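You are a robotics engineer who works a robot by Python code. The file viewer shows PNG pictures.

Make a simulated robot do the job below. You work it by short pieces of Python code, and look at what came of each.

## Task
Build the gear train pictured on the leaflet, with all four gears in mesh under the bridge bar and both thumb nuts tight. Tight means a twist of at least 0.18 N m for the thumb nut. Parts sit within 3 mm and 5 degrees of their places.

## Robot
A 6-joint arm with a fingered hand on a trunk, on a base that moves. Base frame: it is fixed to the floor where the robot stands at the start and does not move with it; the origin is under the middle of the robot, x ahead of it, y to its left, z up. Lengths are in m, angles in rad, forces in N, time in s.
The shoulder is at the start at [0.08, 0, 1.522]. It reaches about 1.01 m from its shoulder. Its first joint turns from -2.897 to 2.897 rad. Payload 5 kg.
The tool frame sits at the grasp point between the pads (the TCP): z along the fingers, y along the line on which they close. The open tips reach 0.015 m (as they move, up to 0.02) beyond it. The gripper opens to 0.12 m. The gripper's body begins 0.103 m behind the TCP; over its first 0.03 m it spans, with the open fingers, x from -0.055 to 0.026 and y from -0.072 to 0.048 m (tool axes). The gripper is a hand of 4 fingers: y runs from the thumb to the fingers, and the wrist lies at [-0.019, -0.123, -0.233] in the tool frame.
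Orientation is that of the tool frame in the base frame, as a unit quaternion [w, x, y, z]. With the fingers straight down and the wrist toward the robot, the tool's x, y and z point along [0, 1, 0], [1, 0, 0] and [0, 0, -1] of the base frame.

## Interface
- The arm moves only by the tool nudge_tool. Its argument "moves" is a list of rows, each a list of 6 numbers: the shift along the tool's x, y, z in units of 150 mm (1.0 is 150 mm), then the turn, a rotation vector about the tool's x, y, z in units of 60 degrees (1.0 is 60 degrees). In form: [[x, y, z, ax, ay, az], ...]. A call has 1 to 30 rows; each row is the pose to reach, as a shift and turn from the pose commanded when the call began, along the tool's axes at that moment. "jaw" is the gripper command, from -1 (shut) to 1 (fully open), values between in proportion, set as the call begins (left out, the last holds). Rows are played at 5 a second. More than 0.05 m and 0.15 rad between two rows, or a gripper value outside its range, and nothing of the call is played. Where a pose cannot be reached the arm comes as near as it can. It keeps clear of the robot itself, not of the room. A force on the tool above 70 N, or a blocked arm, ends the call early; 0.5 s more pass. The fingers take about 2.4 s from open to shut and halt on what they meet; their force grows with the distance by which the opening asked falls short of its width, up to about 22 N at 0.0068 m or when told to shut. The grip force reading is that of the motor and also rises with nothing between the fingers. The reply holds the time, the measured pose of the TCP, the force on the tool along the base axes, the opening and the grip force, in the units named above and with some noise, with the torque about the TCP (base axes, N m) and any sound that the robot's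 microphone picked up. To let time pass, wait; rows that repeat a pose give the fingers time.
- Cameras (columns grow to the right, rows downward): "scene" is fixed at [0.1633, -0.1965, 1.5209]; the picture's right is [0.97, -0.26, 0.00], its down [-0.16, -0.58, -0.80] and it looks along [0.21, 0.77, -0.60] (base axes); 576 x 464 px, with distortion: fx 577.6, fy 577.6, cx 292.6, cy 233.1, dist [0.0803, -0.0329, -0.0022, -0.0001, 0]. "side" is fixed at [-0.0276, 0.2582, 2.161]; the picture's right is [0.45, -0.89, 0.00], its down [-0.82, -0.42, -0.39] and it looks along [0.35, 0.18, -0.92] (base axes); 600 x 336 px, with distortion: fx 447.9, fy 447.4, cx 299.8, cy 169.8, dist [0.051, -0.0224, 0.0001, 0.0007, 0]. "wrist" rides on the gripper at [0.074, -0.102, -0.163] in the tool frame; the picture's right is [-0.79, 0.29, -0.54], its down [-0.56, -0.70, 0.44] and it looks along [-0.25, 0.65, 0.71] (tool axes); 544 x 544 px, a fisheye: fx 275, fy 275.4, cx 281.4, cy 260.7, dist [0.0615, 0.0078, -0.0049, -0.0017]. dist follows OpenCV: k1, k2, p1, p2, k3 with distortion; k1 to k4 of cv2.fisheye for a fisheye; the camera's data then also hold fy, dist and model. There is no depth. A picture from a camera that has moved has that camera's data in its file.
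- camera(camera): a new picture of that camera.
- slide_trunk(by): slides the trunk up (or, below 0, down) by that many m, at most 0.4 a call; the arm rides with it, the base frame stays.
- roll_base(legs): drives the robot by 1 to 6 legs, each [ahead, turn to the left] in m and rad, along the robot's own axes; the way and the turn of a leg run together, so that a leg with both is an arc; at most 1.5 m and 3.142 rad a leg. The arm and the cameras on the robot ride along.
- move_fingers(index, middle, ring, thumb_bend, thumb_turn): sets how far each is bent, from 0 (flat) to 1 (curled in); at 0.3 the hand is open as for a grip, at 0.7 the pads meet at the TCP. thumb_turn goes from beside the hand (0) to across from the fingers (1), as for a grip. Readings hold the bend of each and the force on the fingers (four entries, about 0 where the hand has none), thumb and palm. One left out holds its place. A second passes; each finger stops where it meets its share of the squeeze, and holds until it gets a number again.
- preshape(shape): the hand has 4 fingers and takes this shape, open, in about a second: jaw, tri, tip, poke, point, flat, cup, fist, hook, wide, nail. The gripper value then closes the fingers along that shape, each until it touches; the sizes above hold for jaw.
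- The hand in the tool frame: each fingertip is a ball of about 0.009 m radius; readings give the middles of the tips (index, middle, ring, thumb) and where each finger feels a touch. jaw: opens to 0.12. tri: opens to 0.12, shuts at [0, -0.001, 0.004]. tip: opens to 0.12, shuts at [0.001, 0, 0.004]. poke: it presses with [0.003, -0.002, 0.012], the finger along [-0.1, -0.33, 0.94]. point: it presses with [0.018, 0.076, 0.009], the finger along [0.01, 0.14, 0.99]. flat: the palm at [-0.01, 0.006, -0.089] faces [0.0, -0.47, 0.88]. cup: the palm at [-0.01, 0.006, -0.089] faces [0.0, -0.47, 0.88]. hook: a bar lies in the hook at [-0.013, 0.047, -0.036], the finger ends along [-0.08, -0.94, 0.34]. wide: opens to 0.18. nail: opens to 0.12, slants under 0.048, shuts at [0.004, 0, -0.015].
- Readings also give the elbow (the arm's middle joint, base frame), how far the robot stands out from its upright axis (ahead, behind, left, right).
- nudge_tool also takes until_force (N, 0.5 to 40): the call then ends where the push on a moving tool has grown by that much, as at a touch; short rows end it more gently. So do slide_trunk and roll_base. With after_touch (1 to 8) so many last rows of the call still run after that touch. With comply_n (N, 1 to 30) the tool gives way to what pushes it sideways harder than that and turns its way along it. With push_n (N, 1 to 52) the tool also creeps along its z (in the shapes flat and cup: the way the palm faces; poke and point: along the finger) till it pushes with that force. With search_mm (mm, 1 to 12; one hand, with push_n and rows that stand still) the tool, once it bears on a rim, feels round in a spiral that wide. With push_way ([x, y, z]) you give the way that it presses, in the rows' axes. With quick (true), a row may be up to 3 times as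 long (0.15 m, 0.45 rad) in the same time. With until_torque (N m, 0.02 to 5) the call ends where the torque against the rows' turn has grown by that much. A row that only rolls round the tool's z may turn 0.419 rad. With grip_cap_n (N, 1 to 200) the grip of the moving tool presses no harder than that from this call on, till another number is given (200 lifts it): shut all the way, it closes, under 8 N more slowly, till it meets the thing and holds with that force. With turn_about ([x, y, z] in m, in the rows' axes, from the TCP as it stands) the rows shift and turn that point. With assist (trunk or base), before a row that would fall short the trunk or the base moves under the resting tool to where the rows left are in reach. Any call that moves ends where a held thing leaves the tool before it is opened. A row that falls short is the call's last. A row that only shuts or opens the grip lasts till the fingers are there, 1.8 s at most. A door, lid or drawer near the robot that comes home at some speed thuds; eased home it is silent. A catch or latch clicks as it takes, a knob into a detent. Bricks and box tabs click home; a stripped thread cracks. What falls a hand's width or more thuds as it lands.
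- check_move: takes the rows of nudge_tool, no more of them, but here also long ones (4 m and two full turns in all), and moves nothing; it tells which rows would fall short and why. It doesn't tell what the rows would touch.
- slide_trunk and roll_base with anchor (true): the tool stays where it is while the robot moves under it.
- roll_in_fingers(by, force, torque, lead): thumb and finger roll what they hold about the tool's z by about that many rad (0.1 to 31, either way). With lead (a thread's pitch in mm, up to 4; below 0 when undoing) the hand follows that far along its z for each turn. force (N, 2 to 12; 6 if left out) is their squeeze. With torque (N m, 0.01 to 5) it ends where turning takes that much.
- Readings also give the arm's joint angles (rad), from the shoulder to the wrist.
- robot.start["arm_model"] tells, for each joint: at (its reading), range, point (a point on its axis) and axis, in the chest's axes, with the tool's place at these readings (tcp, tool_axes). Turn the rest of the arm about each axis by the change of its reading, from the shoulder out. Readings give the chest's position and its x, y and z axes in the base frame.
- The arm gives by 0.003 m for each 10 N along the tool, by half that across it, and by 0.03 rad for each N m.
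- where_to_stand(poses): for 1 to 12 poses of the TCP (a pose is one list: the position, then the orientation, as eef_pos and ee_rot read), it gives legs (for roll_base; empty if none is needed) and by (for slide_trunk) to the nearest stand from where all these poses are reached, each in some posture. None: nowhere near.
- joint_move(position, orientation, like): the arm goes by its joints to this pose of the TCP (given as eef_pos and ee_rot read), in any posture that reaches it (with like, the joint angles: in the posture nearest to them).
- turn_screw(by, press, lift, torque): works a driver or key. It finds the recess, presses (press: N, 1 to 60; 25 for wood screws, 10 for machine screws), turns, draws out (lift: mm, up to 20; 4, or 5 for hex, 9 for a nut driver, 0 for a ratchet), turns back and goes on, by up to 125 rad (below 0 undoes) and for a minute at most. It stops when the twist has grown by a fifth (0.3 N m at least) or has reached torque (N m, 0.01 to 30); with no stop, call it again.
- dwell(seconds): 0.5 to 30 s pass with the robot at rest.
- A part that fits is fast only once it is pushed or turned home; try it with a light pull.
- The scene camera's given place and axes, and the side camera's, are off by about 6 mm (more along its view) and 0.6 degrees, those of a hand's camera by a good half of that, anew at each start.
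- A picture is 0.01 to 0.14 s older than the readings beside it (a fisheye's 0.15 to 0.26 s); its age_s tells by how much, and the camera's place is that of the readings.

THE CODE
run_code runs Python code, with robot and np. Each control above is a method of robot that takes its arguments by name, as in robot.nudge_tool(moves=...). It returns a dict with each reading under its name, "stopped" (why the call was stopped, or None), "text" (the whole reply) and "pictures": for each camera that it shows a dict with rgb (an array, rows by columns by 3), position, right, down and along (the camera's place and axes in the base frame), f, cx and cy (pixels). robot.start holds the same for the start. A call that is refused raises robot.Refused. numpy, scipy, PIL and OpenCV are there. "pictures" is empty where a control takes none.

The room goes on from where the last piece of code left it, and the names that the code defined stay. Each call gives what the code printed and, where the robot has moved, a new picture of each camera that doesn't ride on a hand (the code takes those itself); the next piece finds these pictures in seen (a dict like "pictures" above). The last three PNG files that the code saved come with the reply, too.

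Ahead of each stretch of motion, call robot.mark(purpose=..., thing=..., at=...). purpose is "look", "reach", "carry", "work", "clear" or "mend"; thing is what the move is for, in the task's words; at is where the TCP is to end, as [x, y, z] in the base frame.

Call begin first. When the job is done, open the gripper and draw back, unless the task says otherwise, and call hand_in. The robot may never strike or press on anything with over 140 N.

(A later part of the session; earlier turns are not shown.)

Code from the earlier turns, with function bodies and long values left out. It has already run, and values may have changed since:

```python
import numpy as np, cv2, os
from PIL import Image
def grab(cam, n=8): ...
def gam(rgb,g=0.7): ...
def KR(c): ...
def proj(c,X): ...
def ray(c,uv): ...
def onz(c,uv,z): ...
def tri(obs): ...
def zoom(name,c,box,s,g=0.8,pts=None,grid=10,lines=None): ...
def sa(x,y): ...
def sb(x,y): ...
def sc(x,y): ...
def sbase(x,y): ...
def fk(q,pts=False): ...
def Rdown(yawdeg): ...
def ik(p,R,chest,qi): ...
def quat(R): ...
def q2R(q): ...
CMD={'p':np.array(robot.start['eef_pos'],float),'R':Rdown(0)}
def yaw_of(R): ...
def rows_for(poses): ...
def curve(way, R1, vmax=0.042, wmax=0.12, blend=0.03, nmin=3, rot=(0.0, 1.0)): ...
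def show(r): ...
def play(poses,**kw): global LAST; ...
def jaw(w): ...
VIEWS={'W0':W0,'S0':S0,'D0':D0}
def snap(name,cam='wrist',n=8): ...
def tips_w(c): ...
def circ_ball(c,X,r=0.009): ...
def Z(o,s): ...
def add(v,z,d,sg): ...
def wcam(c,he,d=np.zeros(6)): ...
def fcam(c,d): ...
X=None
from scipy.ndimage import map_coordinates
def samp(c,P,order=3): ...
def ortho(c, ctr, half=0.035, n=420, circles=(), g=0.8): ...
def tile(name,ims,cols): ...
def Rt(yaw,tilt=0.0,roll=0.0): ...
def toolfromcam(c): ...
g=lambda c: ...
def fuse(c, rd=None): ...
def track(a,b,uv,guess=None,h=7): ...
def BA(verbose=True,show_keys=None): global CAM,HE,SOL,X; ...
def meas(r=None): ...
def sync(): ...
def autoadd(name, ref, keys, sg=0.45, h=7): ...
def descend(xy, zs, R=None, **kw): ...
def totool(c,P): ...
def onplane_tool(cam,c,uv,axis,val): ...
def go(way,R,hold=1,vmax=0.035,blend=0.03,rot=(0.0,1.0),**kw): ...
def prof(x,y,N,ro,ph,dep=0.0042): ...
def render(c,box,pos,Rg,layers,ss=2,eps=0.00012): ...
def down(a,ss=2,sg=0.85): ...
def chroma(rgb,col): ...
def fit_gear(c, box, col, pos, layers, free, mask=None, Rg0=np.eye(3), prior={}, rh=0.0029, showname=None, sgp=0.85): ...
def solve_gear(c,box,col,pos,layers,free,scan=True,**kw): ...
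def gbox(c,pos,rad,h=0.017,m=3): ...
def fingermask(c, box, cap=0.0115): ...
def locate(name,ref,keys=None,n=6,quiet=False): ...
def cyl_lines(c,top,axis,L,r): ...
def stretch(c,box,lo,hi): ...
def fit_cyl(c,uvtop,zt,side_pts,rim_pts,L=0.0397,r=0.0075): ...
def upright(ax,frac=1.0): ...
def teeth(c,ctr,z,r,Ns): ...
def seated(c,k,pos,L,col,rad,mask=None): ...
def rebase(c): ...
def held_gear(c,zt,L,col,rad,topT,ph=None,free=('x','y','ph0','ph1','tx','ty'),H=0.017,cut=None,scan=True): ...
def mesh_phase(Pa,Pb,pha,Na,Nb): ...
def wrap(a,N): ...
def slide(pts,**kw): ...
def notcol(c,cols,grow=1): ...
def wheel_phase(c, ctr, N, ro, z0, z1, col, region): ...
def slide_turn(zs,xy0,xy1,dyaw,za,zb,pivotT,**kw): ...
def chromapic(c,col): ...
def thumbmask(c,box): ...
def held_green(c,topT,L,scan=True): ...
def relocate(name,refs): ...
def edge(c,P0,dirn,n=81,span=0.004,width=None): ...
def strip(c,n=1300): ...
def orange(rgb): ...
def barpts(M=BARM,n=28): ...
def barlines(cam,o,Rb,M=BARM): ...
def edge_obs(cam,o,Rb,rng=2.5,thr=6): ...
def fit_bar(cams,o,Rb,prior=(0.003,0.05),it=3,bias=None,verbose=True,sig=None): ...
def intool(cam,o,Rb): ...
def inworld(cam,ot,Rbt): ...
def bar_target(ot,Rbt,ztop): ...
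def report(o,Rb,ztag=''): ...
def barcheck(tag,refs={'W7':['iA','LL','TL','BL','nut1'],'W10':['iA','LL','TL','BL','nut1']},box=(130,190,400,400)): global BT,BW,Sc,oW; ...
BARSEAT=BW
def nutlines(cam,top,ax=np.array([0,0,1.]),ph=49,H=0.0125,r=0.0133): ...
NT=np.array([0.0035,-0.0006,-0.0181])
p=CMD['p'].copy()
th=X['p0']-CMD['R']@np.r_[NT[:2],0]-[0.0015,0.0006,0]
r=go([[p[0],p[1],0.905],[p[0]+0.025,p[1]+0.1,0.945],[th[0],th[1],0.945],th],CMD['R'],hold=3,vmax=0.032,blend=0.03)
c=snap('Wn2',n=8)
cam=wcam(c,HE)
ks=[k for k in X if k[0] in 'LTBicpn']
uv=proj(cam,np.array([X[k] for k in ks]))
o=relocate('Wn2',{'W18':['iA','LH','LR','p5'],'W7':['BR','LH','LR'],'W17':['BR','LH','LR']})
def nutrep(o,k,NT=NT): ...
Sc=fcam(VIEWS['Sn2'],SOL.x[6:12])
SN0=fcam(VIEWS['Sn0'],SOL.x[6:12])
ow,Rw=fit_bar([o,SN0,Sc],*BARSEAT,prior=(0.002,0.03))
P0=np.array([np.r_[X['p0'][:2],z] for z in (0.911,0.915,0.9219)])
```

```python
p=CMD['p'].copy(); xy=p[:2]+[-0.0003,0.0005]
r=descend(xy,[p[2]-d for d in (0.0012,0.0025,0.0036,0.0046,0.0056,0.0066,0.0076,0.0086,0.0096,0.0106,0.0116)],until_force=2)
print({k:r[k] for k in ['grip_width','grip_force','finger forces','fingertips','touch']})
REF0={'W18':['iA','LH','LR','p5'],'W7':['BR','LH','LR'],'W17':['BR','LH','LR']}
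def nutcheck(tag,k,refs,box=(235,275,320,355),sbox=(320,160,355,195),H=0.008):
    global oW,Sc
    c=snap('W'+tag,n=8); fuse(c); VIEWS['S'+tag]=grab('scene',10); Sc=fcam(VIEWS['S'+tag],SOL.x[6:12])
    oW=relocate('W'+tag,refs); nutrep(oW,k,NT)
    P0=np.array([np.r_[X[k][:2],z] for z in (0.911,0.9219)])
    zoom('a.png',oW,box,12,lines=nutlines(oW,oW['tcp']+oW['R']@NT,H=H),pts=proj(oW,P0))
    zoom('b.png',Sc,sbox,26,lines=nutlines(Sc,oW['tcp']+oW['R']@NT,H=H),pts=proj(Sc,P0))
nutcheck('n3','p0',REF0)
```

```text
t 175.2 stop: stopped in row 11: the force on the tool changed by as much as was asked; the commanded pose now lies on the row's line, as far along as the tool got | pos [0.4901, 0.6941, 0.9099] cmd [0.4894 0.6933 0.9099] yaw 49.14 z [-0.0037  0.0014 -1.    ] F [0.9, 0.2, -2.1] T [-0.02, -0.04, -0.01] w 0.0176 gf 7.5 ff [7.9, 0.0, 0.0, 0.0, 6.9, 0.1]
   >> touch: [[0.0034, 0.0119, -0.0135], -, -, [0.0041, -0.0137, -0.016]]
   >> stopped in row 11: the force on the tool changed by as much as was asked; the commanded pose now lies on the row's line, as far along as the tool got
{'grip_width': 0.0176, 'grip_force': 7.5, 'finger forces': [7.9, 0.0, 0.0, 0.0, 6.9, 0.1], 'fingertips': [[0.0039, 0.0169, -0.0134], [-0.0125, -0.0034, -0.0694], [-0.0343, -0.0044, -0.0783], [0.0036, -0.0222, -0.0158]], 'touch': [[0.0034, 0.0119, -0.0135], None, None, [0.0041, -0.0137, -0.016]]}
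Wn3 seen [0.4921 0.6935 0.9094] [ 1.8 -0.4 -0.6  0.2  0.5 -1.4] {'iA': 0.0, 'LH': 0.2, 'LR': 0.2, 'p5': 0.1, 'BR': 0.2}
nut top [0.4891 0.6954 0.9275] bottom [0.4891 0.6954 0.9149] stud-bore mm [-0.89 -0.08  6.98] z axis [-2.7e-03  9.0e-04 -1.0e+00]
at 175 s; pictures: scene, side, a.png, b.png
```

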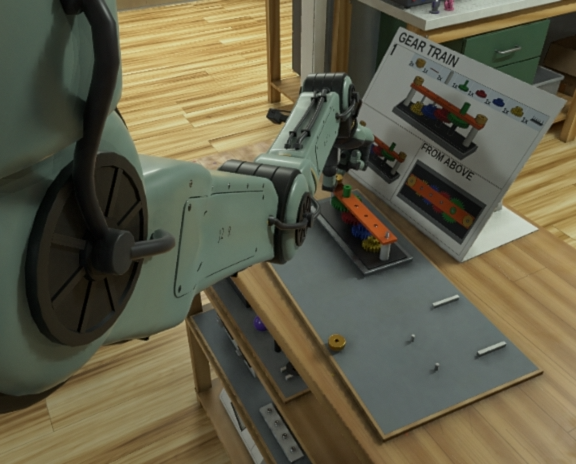

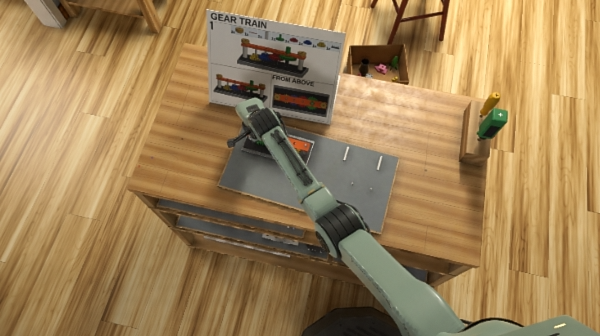

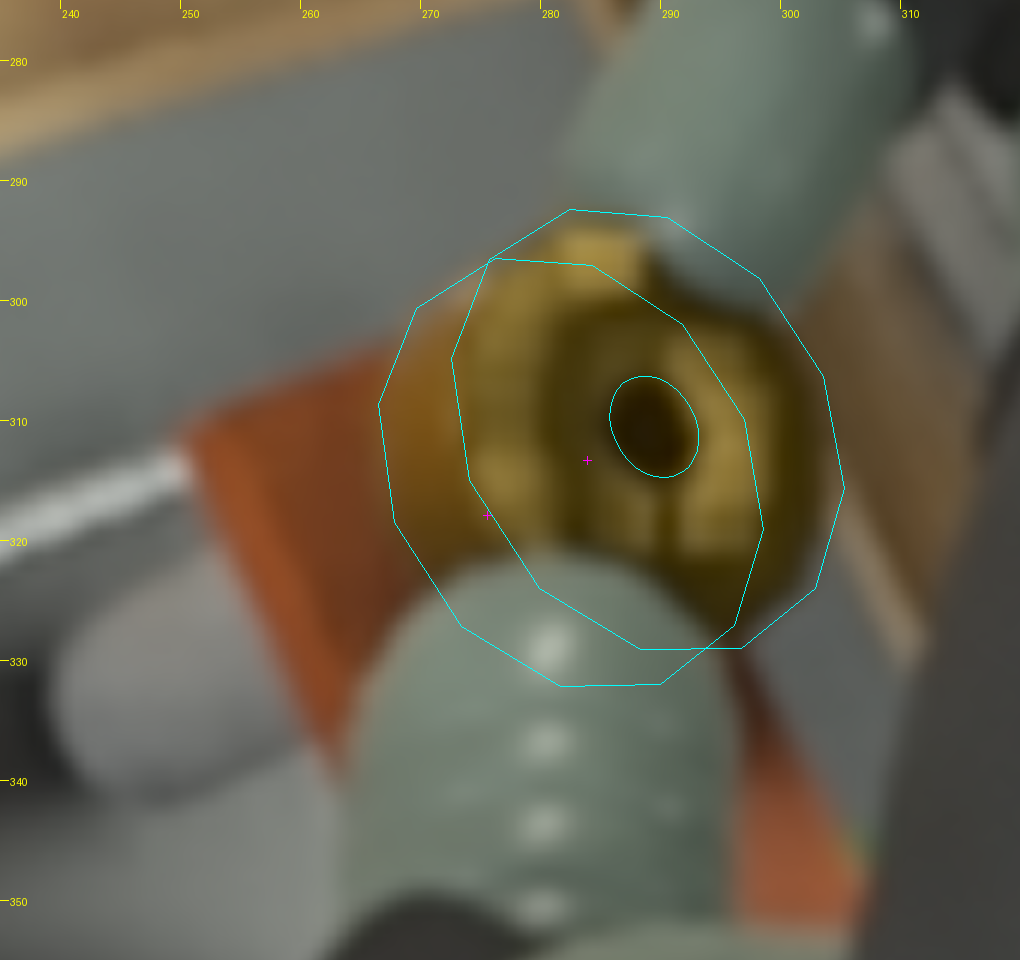

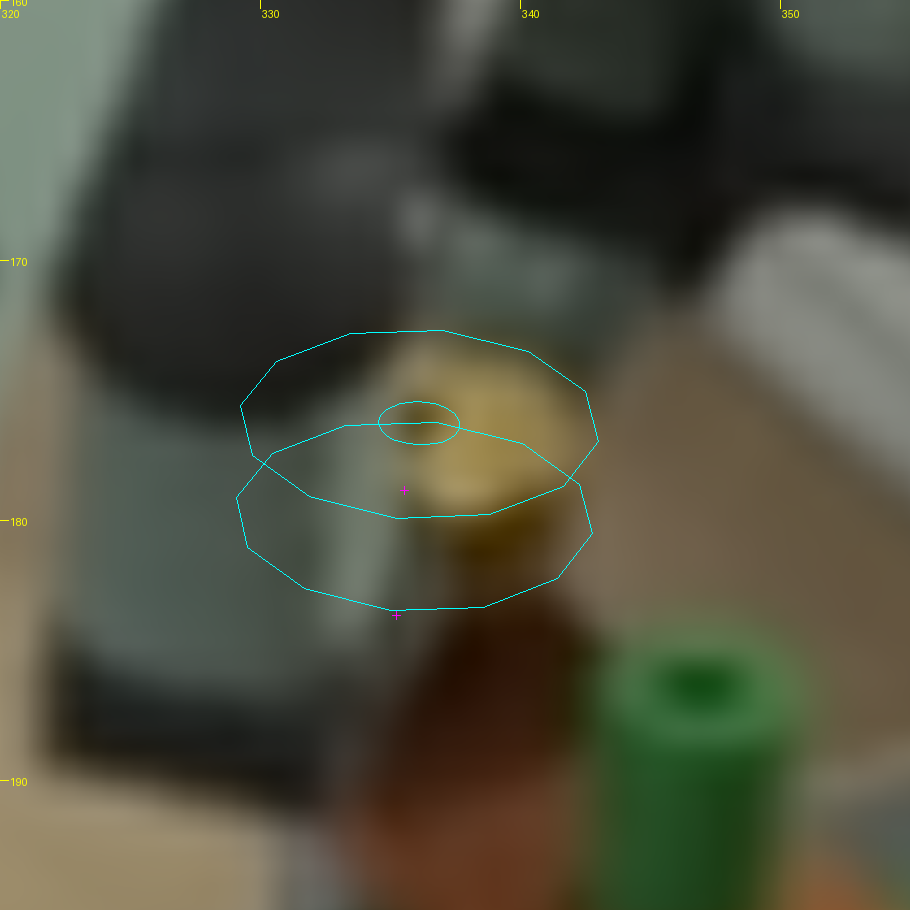

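```python
robot.mark(purpose='work',thing='thumb nut',at=[0.491,0.694,0.906])
r=robot.roll_in_fingers(by=6.3,force=6,torque=0.25,lead=0.8); LAST=r
print(r['text'])
nutcheck('n4','p0',REF0)
```

```text
time: 197.7
eef_pos: [0.49, 0.6919, 0.9105]
ee_rot: [-0.002, 0.35, 0.937, 0.001]
force: [0.0, 0.2, -0.7]
torque: [0.01, -0.03, -0.05]
grip_width: 0.024
grip_force: 0.1
shape: nail
bend: [0.72, 0.95, 0.97, 0.48, 1.0]
finger forces: [0.0, 0.0, 0.1, 0.1, 0.0, 0.0]
fingertips: [[0.0087, 0.0216, -0.0146], [-0.0117, -0.0024, -0.0595], [-0.034, -0.006, -0.069], [-0.0033, -0.0231, -0.0158]]
joint angles: [-1.04, 0.883, 0.0, 0.745, -0.129, -0.993, 0.22]
elbow: [0.2541, 0.2918, 1.1628]
trunk travel left (down, up): [-0.671, 0.169]
robot x, y, heading: [-0.0007, 0.0024, 0.003]
stands out: [0.559, 0.296, 0.763, 0.338]
chest position: [0.0003, 0.0016, 1.3906]
chest axes: [[1.0, 0.0, 0.0], [0.0, 1.0, -0.0003], [0.0, 0.0003, 1.0]]
fingers rolled: 6.248
strokes: 11
Wn4 seen [0.4915 0.6931 0.91  ] [ 1.7  0.8 -0.5  0.1  0.5 -0.6] {'iA': 0.0, 'LH': 0.1, 'LR': 0.2, 'p5': 0.1, 'BR': 0.2}
nut top [0.4885 0.6949 0.9281] bottom [0.4885 0.6949 0.9155] stud-bore mm [-0.28  0.39  6.41] z axis [-0.0029  0.0016 -1.    ]
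at 198 s; pictures: scene, side, a.png, b.png
```

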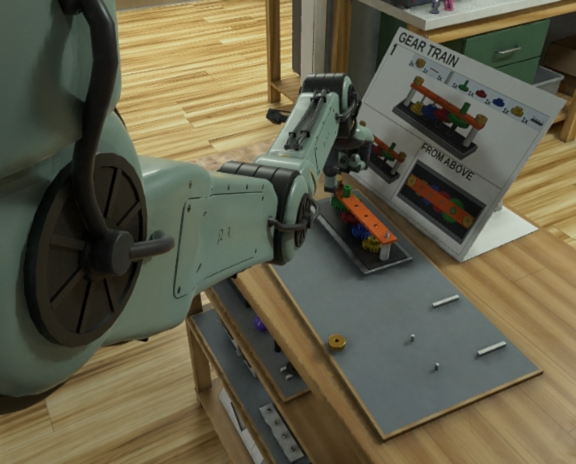

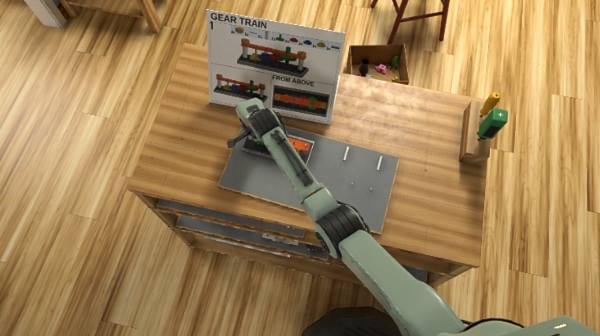

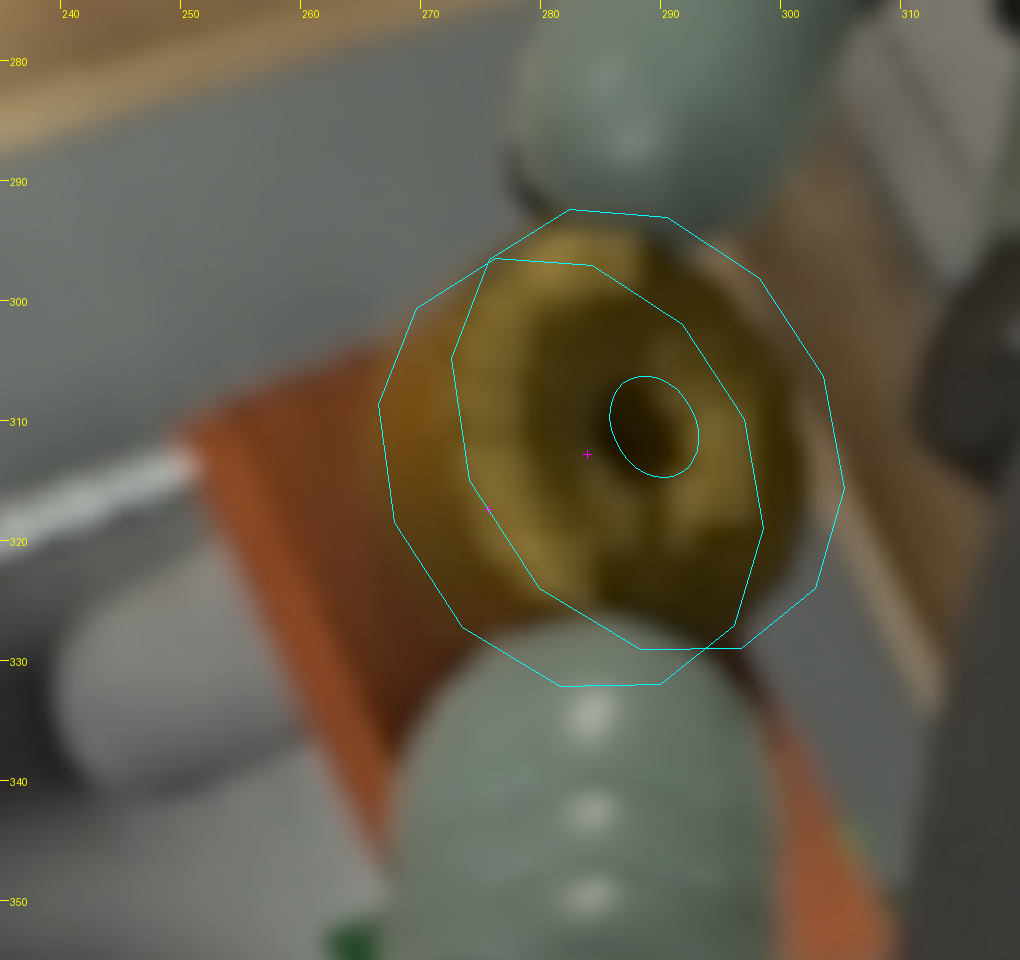

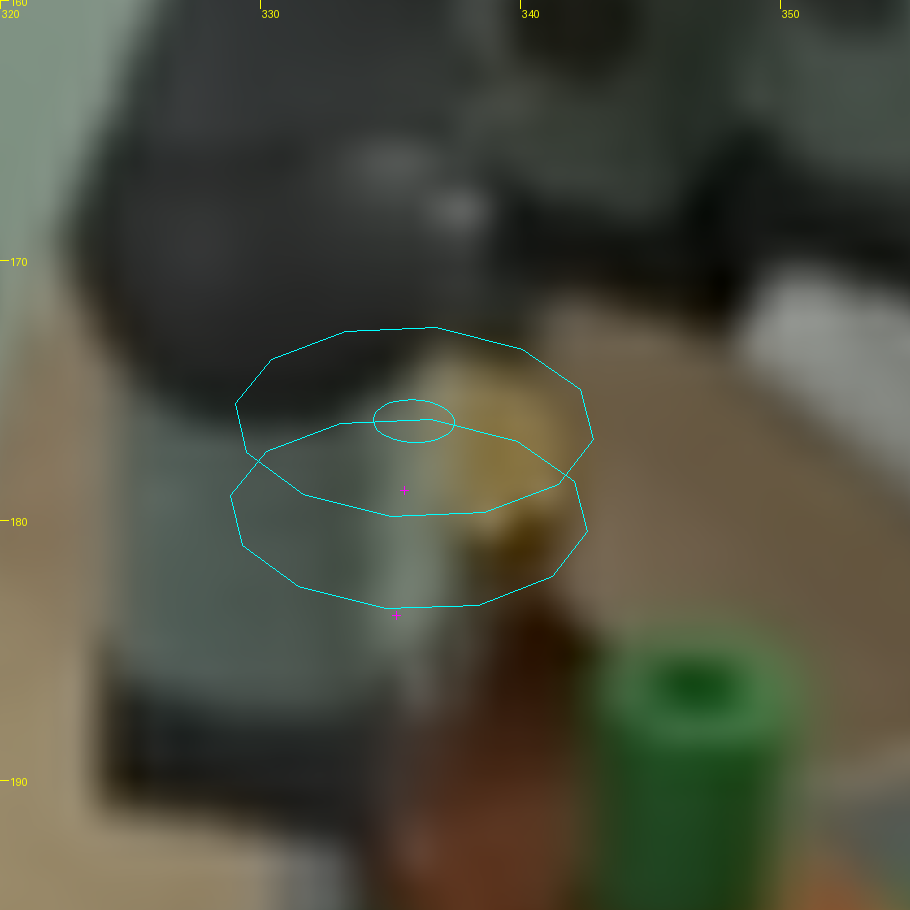

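```python
import io,contextlib
def reloc(n,refs):
    with contextlib.redirect_stdout(io.StringIO()): return relocate(n,refs)
def bore_uv(o,guess,rad=4.5):
    u=np.array(guess,float)
    for i in range(6):
        yy,xx=np.mgrid[-rad:rad+.01:0.25,-rad:rad+.01:0.25]; m=xx**2+yy**2<=rad**2
        Gc=map_coordinates(o['rgb'][...,1],[u[1]+yy,u[0]+xx],order=3); lo=np.percentile(Gc[m],3); hi=np.percentile(Gc[m],65)
        w=np.clip((hi-Gc)/(hi-lo),0,0.6)*m; u=u+np.array([(w*xx).sum(),(w*yy).sum()])/w.sum()
    return u
def onaxis(o,uv,k):
    zs=np.linspace(0.915,0.935,401); P=np.c_[np.tile(X[k][:2],(len(zs),1)),zs]; d=np.linalg.norm(proj(o,P)-uv,axis=1); return zs[d.argmin()],d.min()
O3=reloc('Wn3',REF0); O4=reloc('Wn4',REF0)
ims=[]
for o,g in ((O3,(289,310.5)),(O4,(287.7,311.3))):
    uv=bore_uv(o,g); z,d=onaxis(o,uv,'p0'); print(np.round(uv,2),z,d, 'corner',track(O3,o,np.array([249.5,311.5])))
    zoom('t.png',o,(258,285,312,337),10,g=0.6,lines=nutlines(o,np.r_[X['p0'][:2],z],H=0.008,r=0.013),pts=uv); ims.append(np.array(Image.open('t.png')))
Image.fromarray(np.hstack(ims)).save('a.png')
```

```text
[288.78 310.84] 0.9278000000000001 0.11545516520622663 corner [249.5 311.5]
[287.47 311.01] 0.9262 0.091668400428339 corner [249.74641607 311.20926418]
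at 198 s; pictures: t.png, a.png
```

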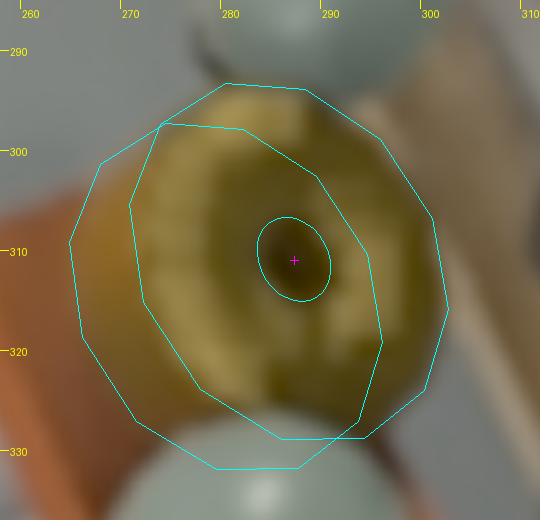

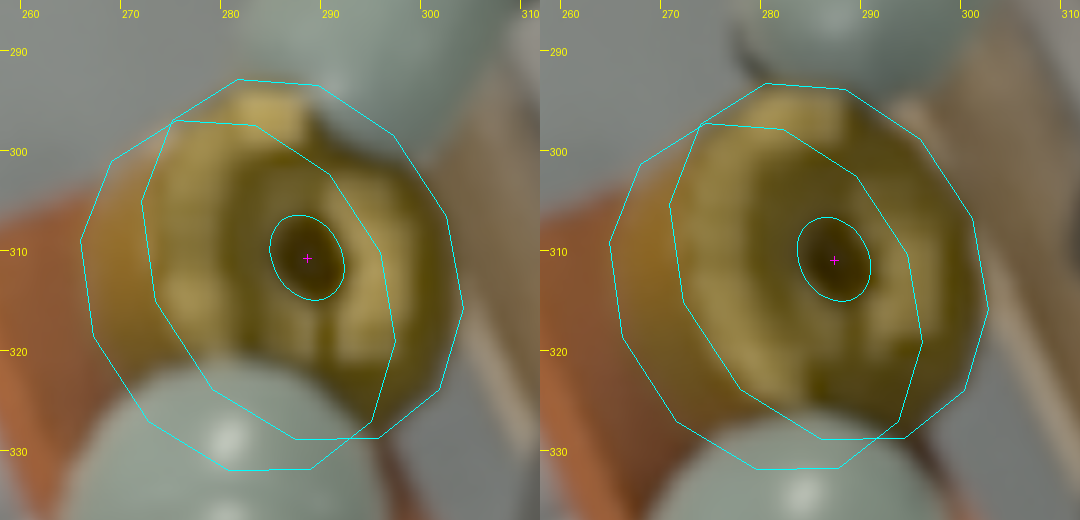

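```python
r=robot.roll_in_fingers(by=6.3,force=6,torque=0.25,lead=2.0); LAST=r
print({k:v for k,v in r.items() if k not in('pictures','text','elbow','chest axes','chest position','stands out','joint angles','bend')})
def nutz(tag,k,refs,zg,sbox=(320,160,355,195)):
    global oW,Sc
    c=snap('W'+tag,n=8); fuse(c); VIEWS['S'+tag]=grab('scene',10); Sc=fcam(VIEWS['S'+tag],SOL.x[6:12])
    oW=relocate('W'+tag,refs); uv=bore_uv(oW,proj(oW,np.r_[X[k][:2],zg])[0]); z,d=onaxis(oW,uv,k); top=np.r_[X[k][:2],z]
    print('nut top z',round(z,4),'miss px',round(d,2),'in tool',np.round(totool(oW,top),4))
    zoom('a.png',oW,(235,275,320,355),12,g=0.7,lines=nutlines(oW,top,H=0.008,r=0.013)[::2],pts=uv)
    zoom('b.png',Sc,sbox,26,lines=nutlines(Sc,top,H=0.008)[:1])
nutz('n5','p0',REF0,0.925)
```

```text
{'stopped': None, 'time': 224.1, 'eef_pos': [0.4899, 0.6932, 0.9076], 'ee_rot': [-0.002, 0.35, 0.937, 0.001], 'force': [-0.3, 1.2, -0.5], 'mean force': [0.19, -0.4, 0.13], 'torque': [0.0, -0.03, 0.03], 'grip_width': 0.0274, 'grip_force': 0.0, 'shape': 'nail', 'finger forces': [0.0, 0.0, 0.1, 0.0, 0.1, 0.1], 'fingertips': [[0.0121, 0.023, -0.0145], [-0.0124, -0.0038, -0.061], [-0.0325, -0.0077, -0.0698], [-0.0037, -0.0227, -0.0169]], 'trunk travel left (down, up)': [-0.671, 0.169], 'robot x, y, heading': [-0.0007, 0.0024, 0.003], 'fingers rolled': 6.283, 'strokes': 12}
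Wn5 seen [0.4917 0.6932 0.9071] [ 2.   0.3 -0.8  0.1 -0.6 -1.1] {'iA': 0.0, 'LH': 0.2, 'LR': 0.1, 'p5': 0.4, 'BR': 0.2}
nut top z 0.9254 miss px 0.52 in tool [[ 0.004  -0.0007 -0.0184]]
at 224 s; pictures: scene, side, a.png, b.png
```

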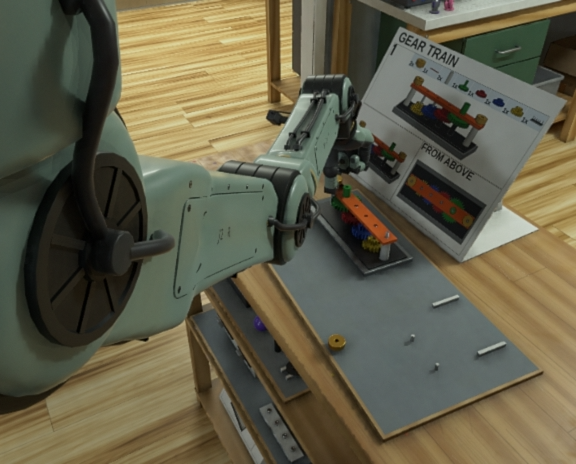

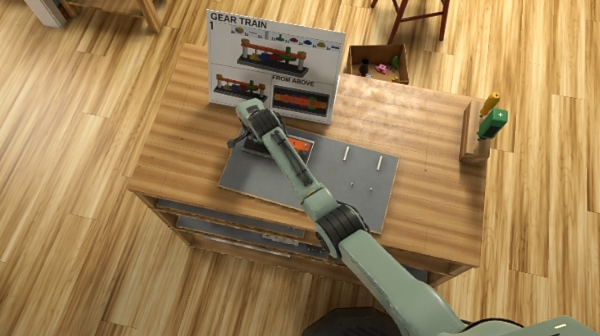

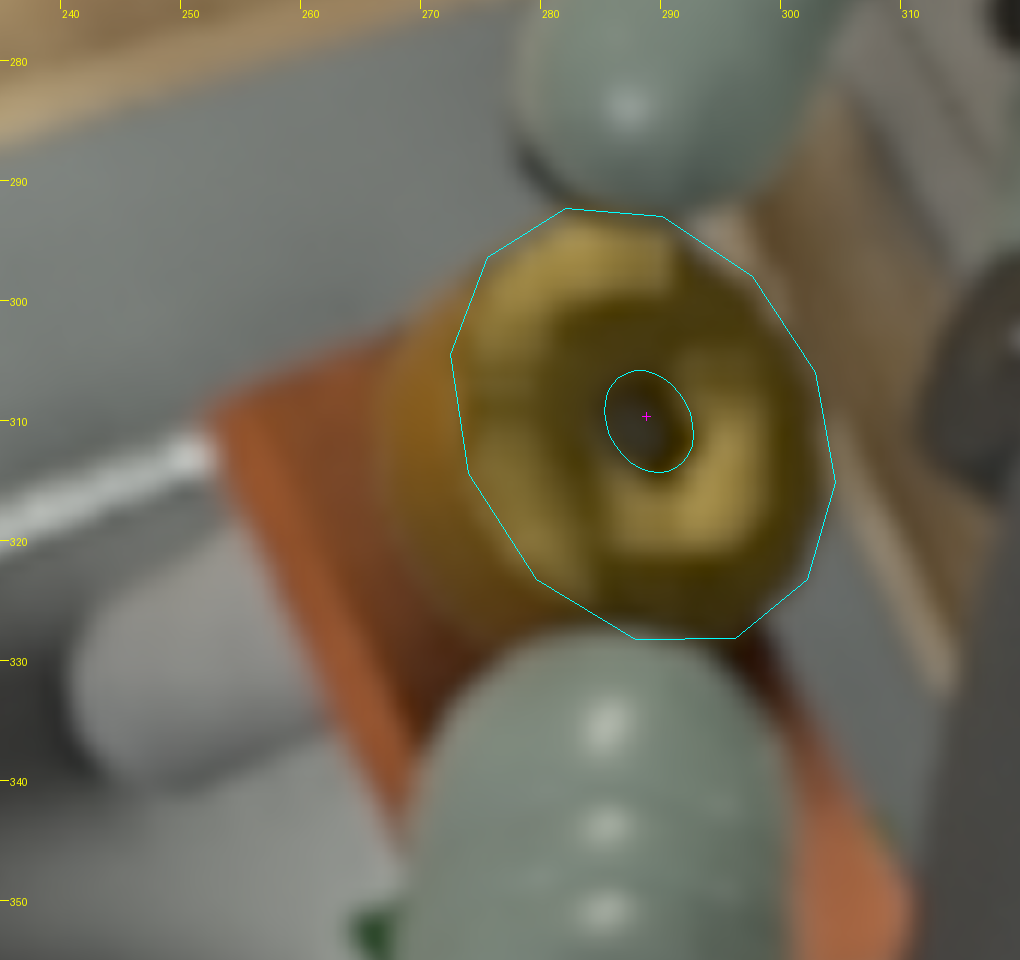

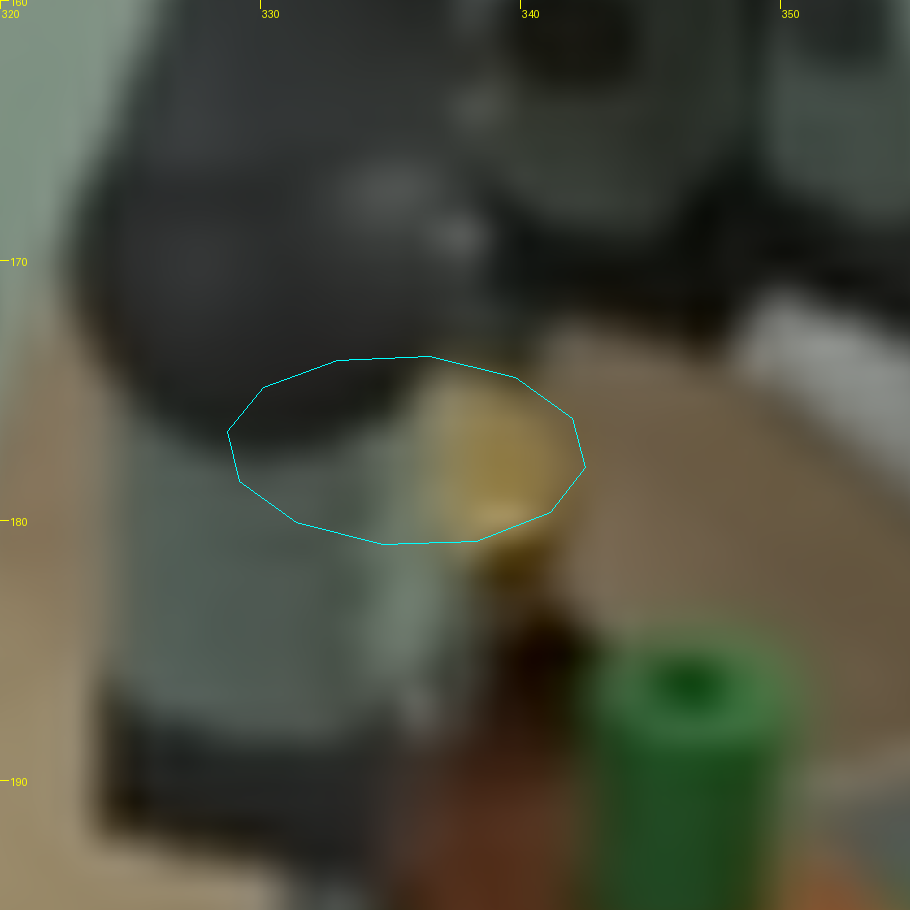

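```python
def rollshow(r): print({k:v for k,v in r.items() if k not in('pictures','text','elbow','chest axes','chest position','stands out','joint angles','bend','trunk travel left (down, up)','robot x, y, heading')})
r=robot.roll_in_fingers(by=16,force=6,torque=0.25,lead=0.5); LAST=r
print(r['text'])
nutz('n6','p0',REF0,0.924)
```

```text
time: 258.2
eef_pos: [0.4888, 0.6934, 0.9069]
ee_rot: [-0.002, 0.349, 0.937, 0.001]
force: [-0.7, 0.2, -0.6]
mean force: [0.38, 0.53, 0.12]
torque: [0.0, -0.01, 0.05]
grip_width: 0.0199
grip_force: 9.1
shape: nail
bend: [0.73, 1.0, 1.0, 0.48, 1.0]
finger forces: [8.3, 0.0, 0.0, 0.0, 8.1, 0.1]
fingertips: [[0.0044, 0.0178, -0.0147], [-0.0113, -0.0028, -0.0688], [-0.0333, -0.0049, -0.0783], [0.0035, -0.0218, -0.0172]]
touch: [[0.0022, 0.012, -0.0155], -, -, [0.0051, -0.013, -0.0161]]
joint angles: [-1.04, 0.883, 0.0, 0.735, -0.129, -0.984, 0.22]
elbow: [0.2508, 0.2941, 1.164]
trunk travel left (down, up): [-0.671, 0.169]
robot x, y, heading: [-0.0007, 0.0024, 0.003]
stands out: [0.559, 0.296, 0.754, 0.338]
chest position: [0.0004, 0.0016, 1.3906]
chest axes: [[1.0, 0.0, 0.0], [0.0, 1.0, -0.0003], [0.0, 0.0003, 1.0]]
fingers rolled: 7.487
strokes: 13
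stopped: the arm has no room for the strokes
Wn6 seen [0.4916 0.6933 0.9071] [ 2.6 -0.  -0.2  0.3  0.9 -1.5] {'iA': 0.1, 'LH': 0.1, 'LR': 0.2, 'p5': 0.1, 'BR': 0.3}
nut top z 0.9217 miss px 2.46 in tool [[ 0.0039 -0.0008 -0.0146]]
at 258 s; pictures: scene, side, a.png, b.png
```

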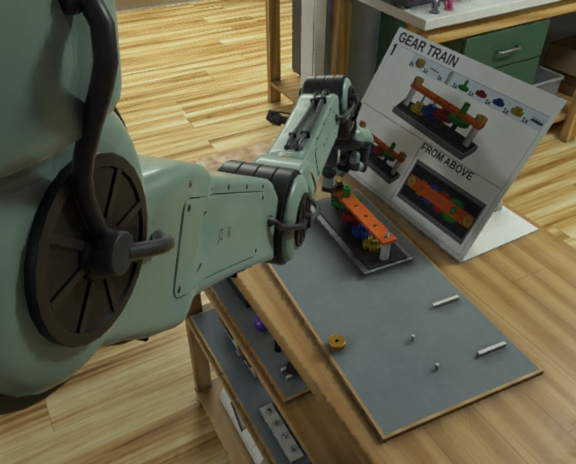

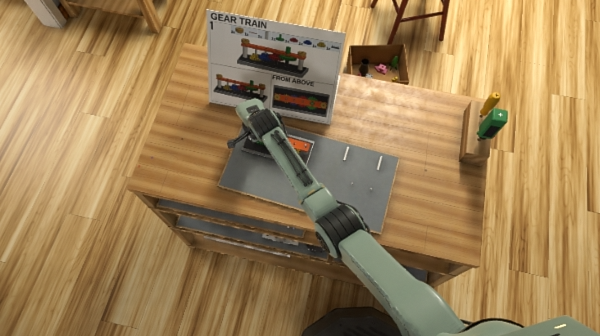

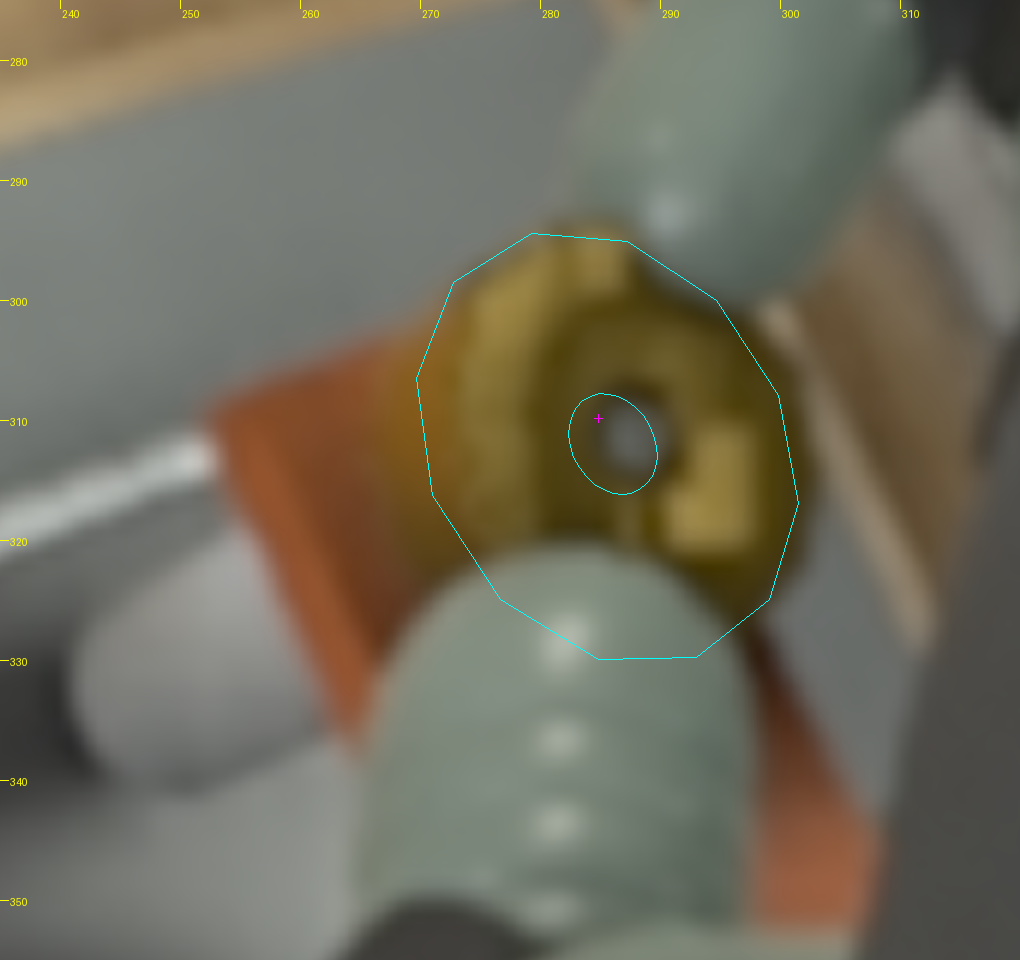

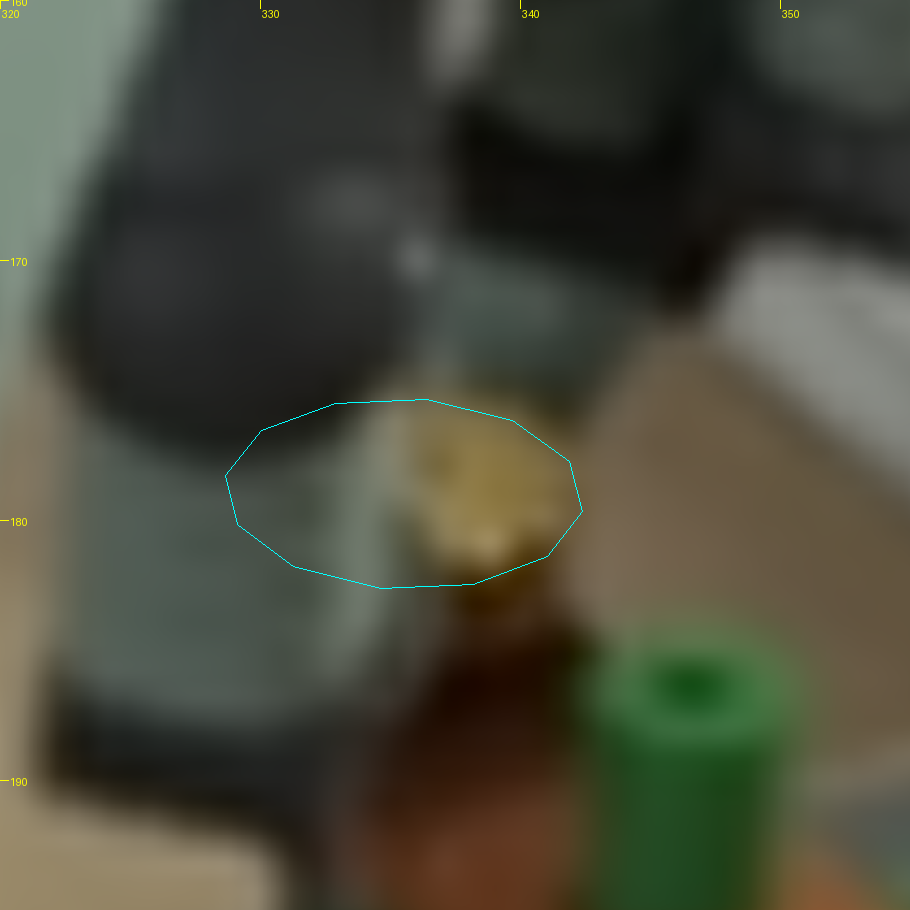

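```python
for a in (0.2,0.4,0.6,0.9,-0.2,-0.4,-0.6,-0.9):
    t=robot.check_move(moves=[[0,0,0,0,0,a/np.radians(60)]])['text']
    print(a,t.split('fingertips')[0][:400])
print(robot.start['arm_model'])
o=oW; uv=np.array([288.0,310.8]); print(onaxis(o,uv,'p0'))
ims=[]
for n in ('Wn3','Wn5','Wn6'):
    oo=reloc(n,REF0); zoom('t.png',oo,(258,285,312,337),8,g=0.6,lines=nutlines(oo,np.r_[X['p0'][:2],0.9236],H=0.008,r=0.013)[::2]); ims.append(np.array(Image.open('t.png')))
Image.fromarray(np.hstack(ims)).save('a.png')
```

```text
0.2 every row is in reach

0.4 every row is in reach

0.6 every row is in reach

0.9 would fall short: row 1 (row 1: the arm is stretched; short by 0.001 m and 0.297 rad; the last pose is in reach with the trunk moved by -0.1 m; with assist the robot looks for a place from which the rows are in reach)

-0.2 every row is in reach

-0.4 every row is in reach

-0.6 every row is in reach

-0.9 would fall short: row 1 (row 1: the arm is stretched; short by 0.001 m and 0.244 rad; the last pose is in reach with the trunk moved by -0.1 m; with assist the robot looks for a place from which the rows are in reach)

{'at': [-1.8305, 0.57317, 0.0, 1.34722, -0.69534, -2.00259, 1.55579], 'range': [[-2.86234, 2.86234], [-1.15192, 2.16421], [0.0, 0.0], [0.03491, 2.56563], [-2.86234, 2.86234], [-2.00713, 2.00713], [-3.00197, 3.00197]], 'point': [[0.08, -0.0003, 0.1051], [0.08, -0.0003, 0.0001], [0.063, 0.0637, -0.1025], [0.015, 0.2446, -0.321], [-0.0147, 0.3561, -0.32], [-0.0704, 0.566, -0.2409], [-0.0283, 0.566, -0.2967]], 'axis': [[0.0, 0.0002, -1.0], [0.9665, 0.2568, 0.0001], [0.0, 0.0, 0.0], [0.9665, 0.2568, 0.0001], [-0.2412, 0.908, 0.3427], [0.7984, -0.015, 0.6019], [0.602, 0.0004, -0.7985]], 'slides': [False, False, False, False, False, False, False], 'tcp': [0.0525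, 0.5855, -0.4738], 'tool_axes': [[-0.0002, 1.0, 0.0004], [1.0, 0.0002, 0.0002], [0.0002, 0.0004, -1.0]]}
(np.float64(0.9241), np.float64(0.11344755679033011))
at 258 s; pictures: scene, side, t.png, a.png
```

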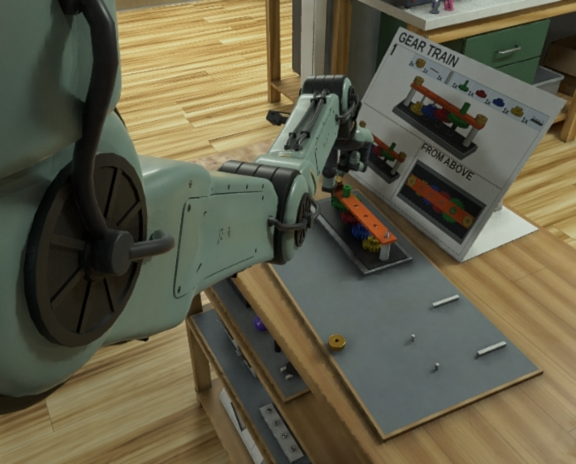

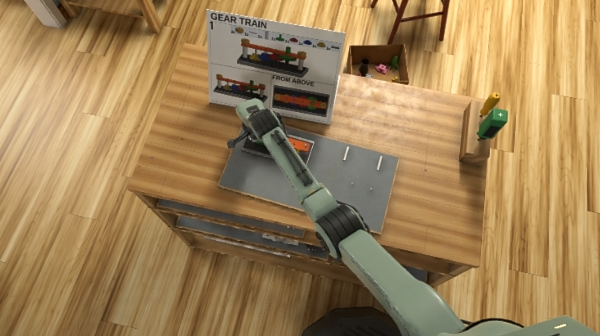

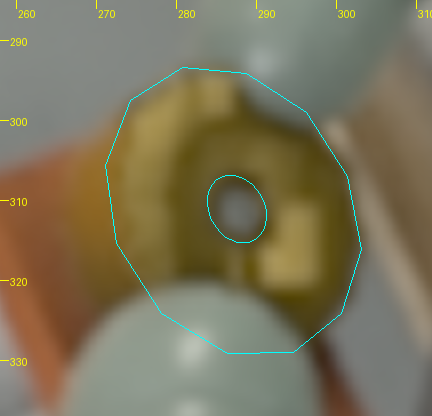

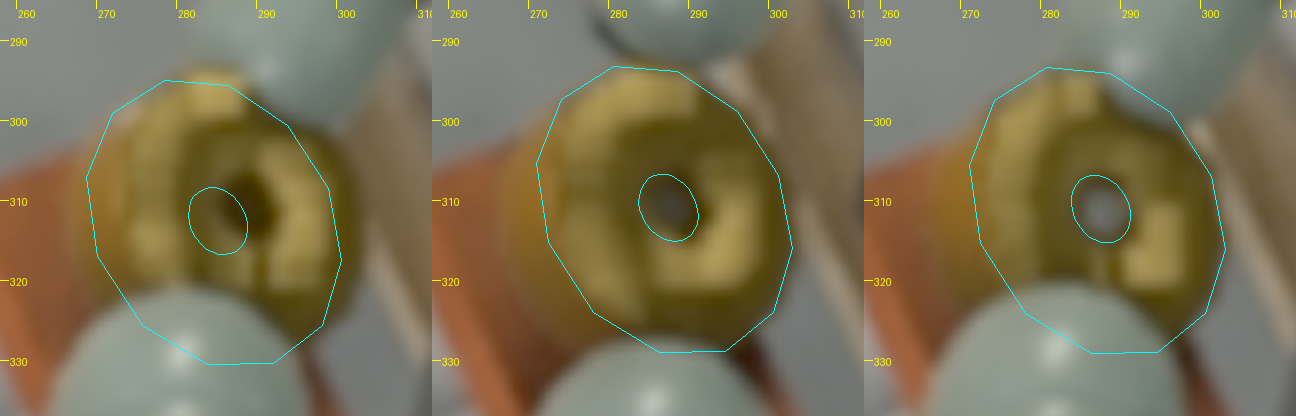

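```python
r=robot.nudge_tool(moves=[[0,0,0.0003/0.15,0,0,0],[0,0,0.0006/0.15,0,0,0],[0,0,0.0006/0.15,0,0,0],[0,0,0.0006/0.15,0,0,0]],jaw=-1,grip_cap_n=22); LAST=r; rollshow(r)
if r['grip_force']>14 and r['grip_width']>0.014:
    rows=[[0,0,0,0,0,a/np.radians(60)] for a in np.arange(1,26)*0.02]
    r=robot.nudge_tool(moves=rows,until_torque=0.24,turn_about=[0.0039,-0.0008,0]); LAST=r; rollshow(r)
    R=meas()[1]; print('yaw',np.degrees(np.arctan2(R[1,1],R[0,1])))
c=snap('Wn7',n=8); fuse(c); zoom('a.png',c,(235,275,320,355),12,g=0.7)
```

```text
{'stopped': None, 'time': 259.1, 'eef_pos': [0.4887, 0.6933, 0.9067], 'ee_rot': [-0.001, 0.349, 0.937, -0.001], 'force': [0.7, 2.3, 0.6], 'mean force': [0.66, 1.39, 0.08], 'torque': [-0.02, 0.05, 0.09], 'grip_width': 0.0189, 'grip_force': 21.6, 'shape': 'nail', 'finger forces': [20.6, 0.0, 0.1, 0.1, 18.0, 0.0], 'fingertips': [[0.0044, 0.0178, -0.0147], [-0.0113, -0.0028, -0.0688], [-0.0333, -0.0049, -0.0783], [0.0029, -0.0199, -0.0178]], 'touch': [[0.0021, 0.0112, -0.0141], None, None, [0.0046, -0.0128, -0.0151]], "joints allow a turn about the tool's z of": [0.524, -0.524]}
{'stopped': None, 'time': 265.6, 'eef_pos': [0.4882, 0.6907, 0.9082], 'ee_rot': [-0.004, 0.568, 0.823, -0.003], 'force': [0.3, -2.9, 2.2], 'torque': [0.02, 0.07, 0.18], 'grip_width': 0.0184, 'grip_force': 21.9, 'shape': 'nail', 'finger forces': [20.1, 0.1, 0.0, 0.0, 23.2, 0.0], 'fingertips': [[0.0044, 0.0178, -0.0147], [-0.0113, -0.0028, -0.0688], [-0.0333, -0.0049, -0.0783], [0.0011, -0.0198, -0.0175]], 'touch': [[0.0052, 0.0116, -0.015], None, None, [0.0038, -0.0138, -0.015]], "joints allow a turn about the tool's z of": [0.0, -1.047]}
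yaw 20.777250088882464
at 266 s; pictures: scene, side, a.png
```

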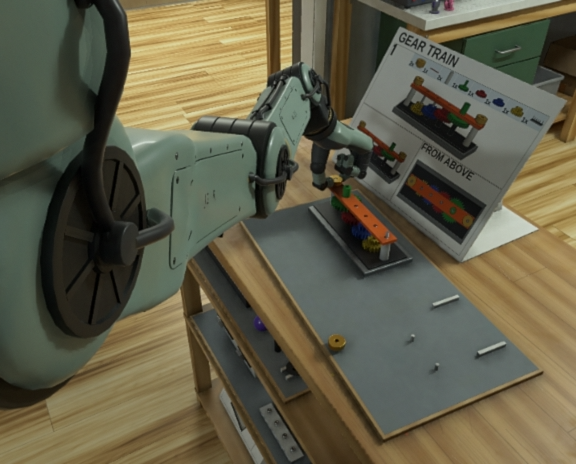

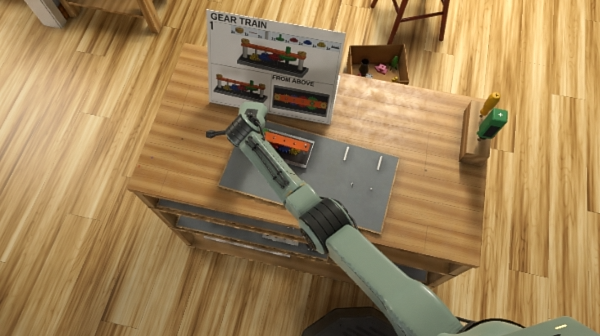

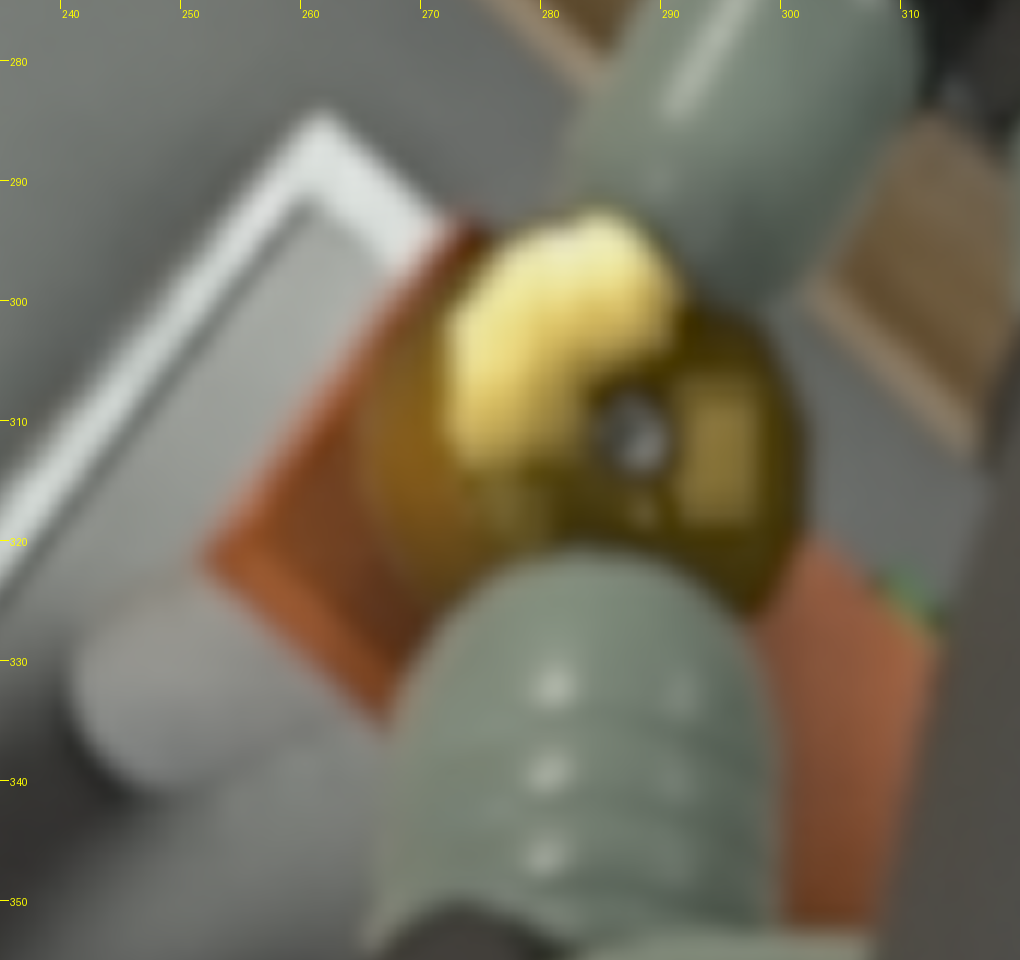

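```python
q=robot.camera(camera='side'); print([k for k in q if k!='pictures']); print(q['text'][:600])
```

```text
['stopped', 'text', 'taken']
taken
at 266 s; pictures: none, as the robot has not moved
```

```python
PV=[0.0039,-0.0008,0]
rad=lambda a:float(a/np.radians(60))
rows=[[0,0,0,0,0,0]]+[[0,0,0,0,0,rad(-a)] for a in (0.05,0.16,0.29,0.43,0.56,0.66,0.72)]
r=robot.nudge_tool(moves=rows,jaw=jaw(0.030),turn_about=PV); LAST=r; rollshow(r)
r=robot.nudge_tool(moves=[[0,0,0,0,0,0]]*3,jaw=-1,grip_cap_n=22); LAST=r; rollshow(r)
c=snap('Wn8',n=8); fuse(c); zoom('a.png',c,(235,275,320,355),12,g=0.7)
```

```text
{'stopped': None, 'time': 268.5, 'eef_pos': [0.4908, 0.6932, 0.9065], 'ee_rot': [-0.001, 0.247, 0.969, 0.001], 'force': [0.1, 0.0, 0.3], 'torque': [-0.02, 0.01, -0.03], 'grip_width': 0.03, 'grip_force': 0.1, 'shape': 'nail', 'finger forces': [0.0, 0.1, 0.0, 0.1, 0.0, 0.0], 'fingertips': [[0.004, 0.0239, -0.0151], [-0.0108, -0.0055, -0.0561], [-0.0333, -0.0078, -0.0656], [0.0028, -0.0261, -0.0163]], "joints allow a turn about the tool's z of": [0.698, -0.349]}
{'stopped': None, 'time': 270.3, 'eef_pos': [0.4907, 0.6939, 0.9069], 'ee_rot': [-0.002, 0.247, 0.969, 0.001], 'force': [1.0, -0.3, -0.1], 'mean force': [0.51, -0.37, 0.13], 'torque': [0.03, 0.0, -0.11], 'grip_width': 0.0184, 'grip_force': 21.6, 'shape': 'nail', 'finger forces': [18.1, 0.0, 0.0, 0.0, 18.5, 0.0], 'fingertips': [[0.0053, 0.0173, -0.0157], [-0.0114, -0.0048, -0.0692], [-0.033, -0.007, -0.0765], [0.0036, -0.0204, -0.0168]], 'touch': [[0.006, 0.0111, -0.0153], None, None, [0.0019, -0.014, -0.0159]], "joints allow a turn about the tool's z of": [0.698, -0.349]}
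at 270 s; pictures: scene, side, a.png
```

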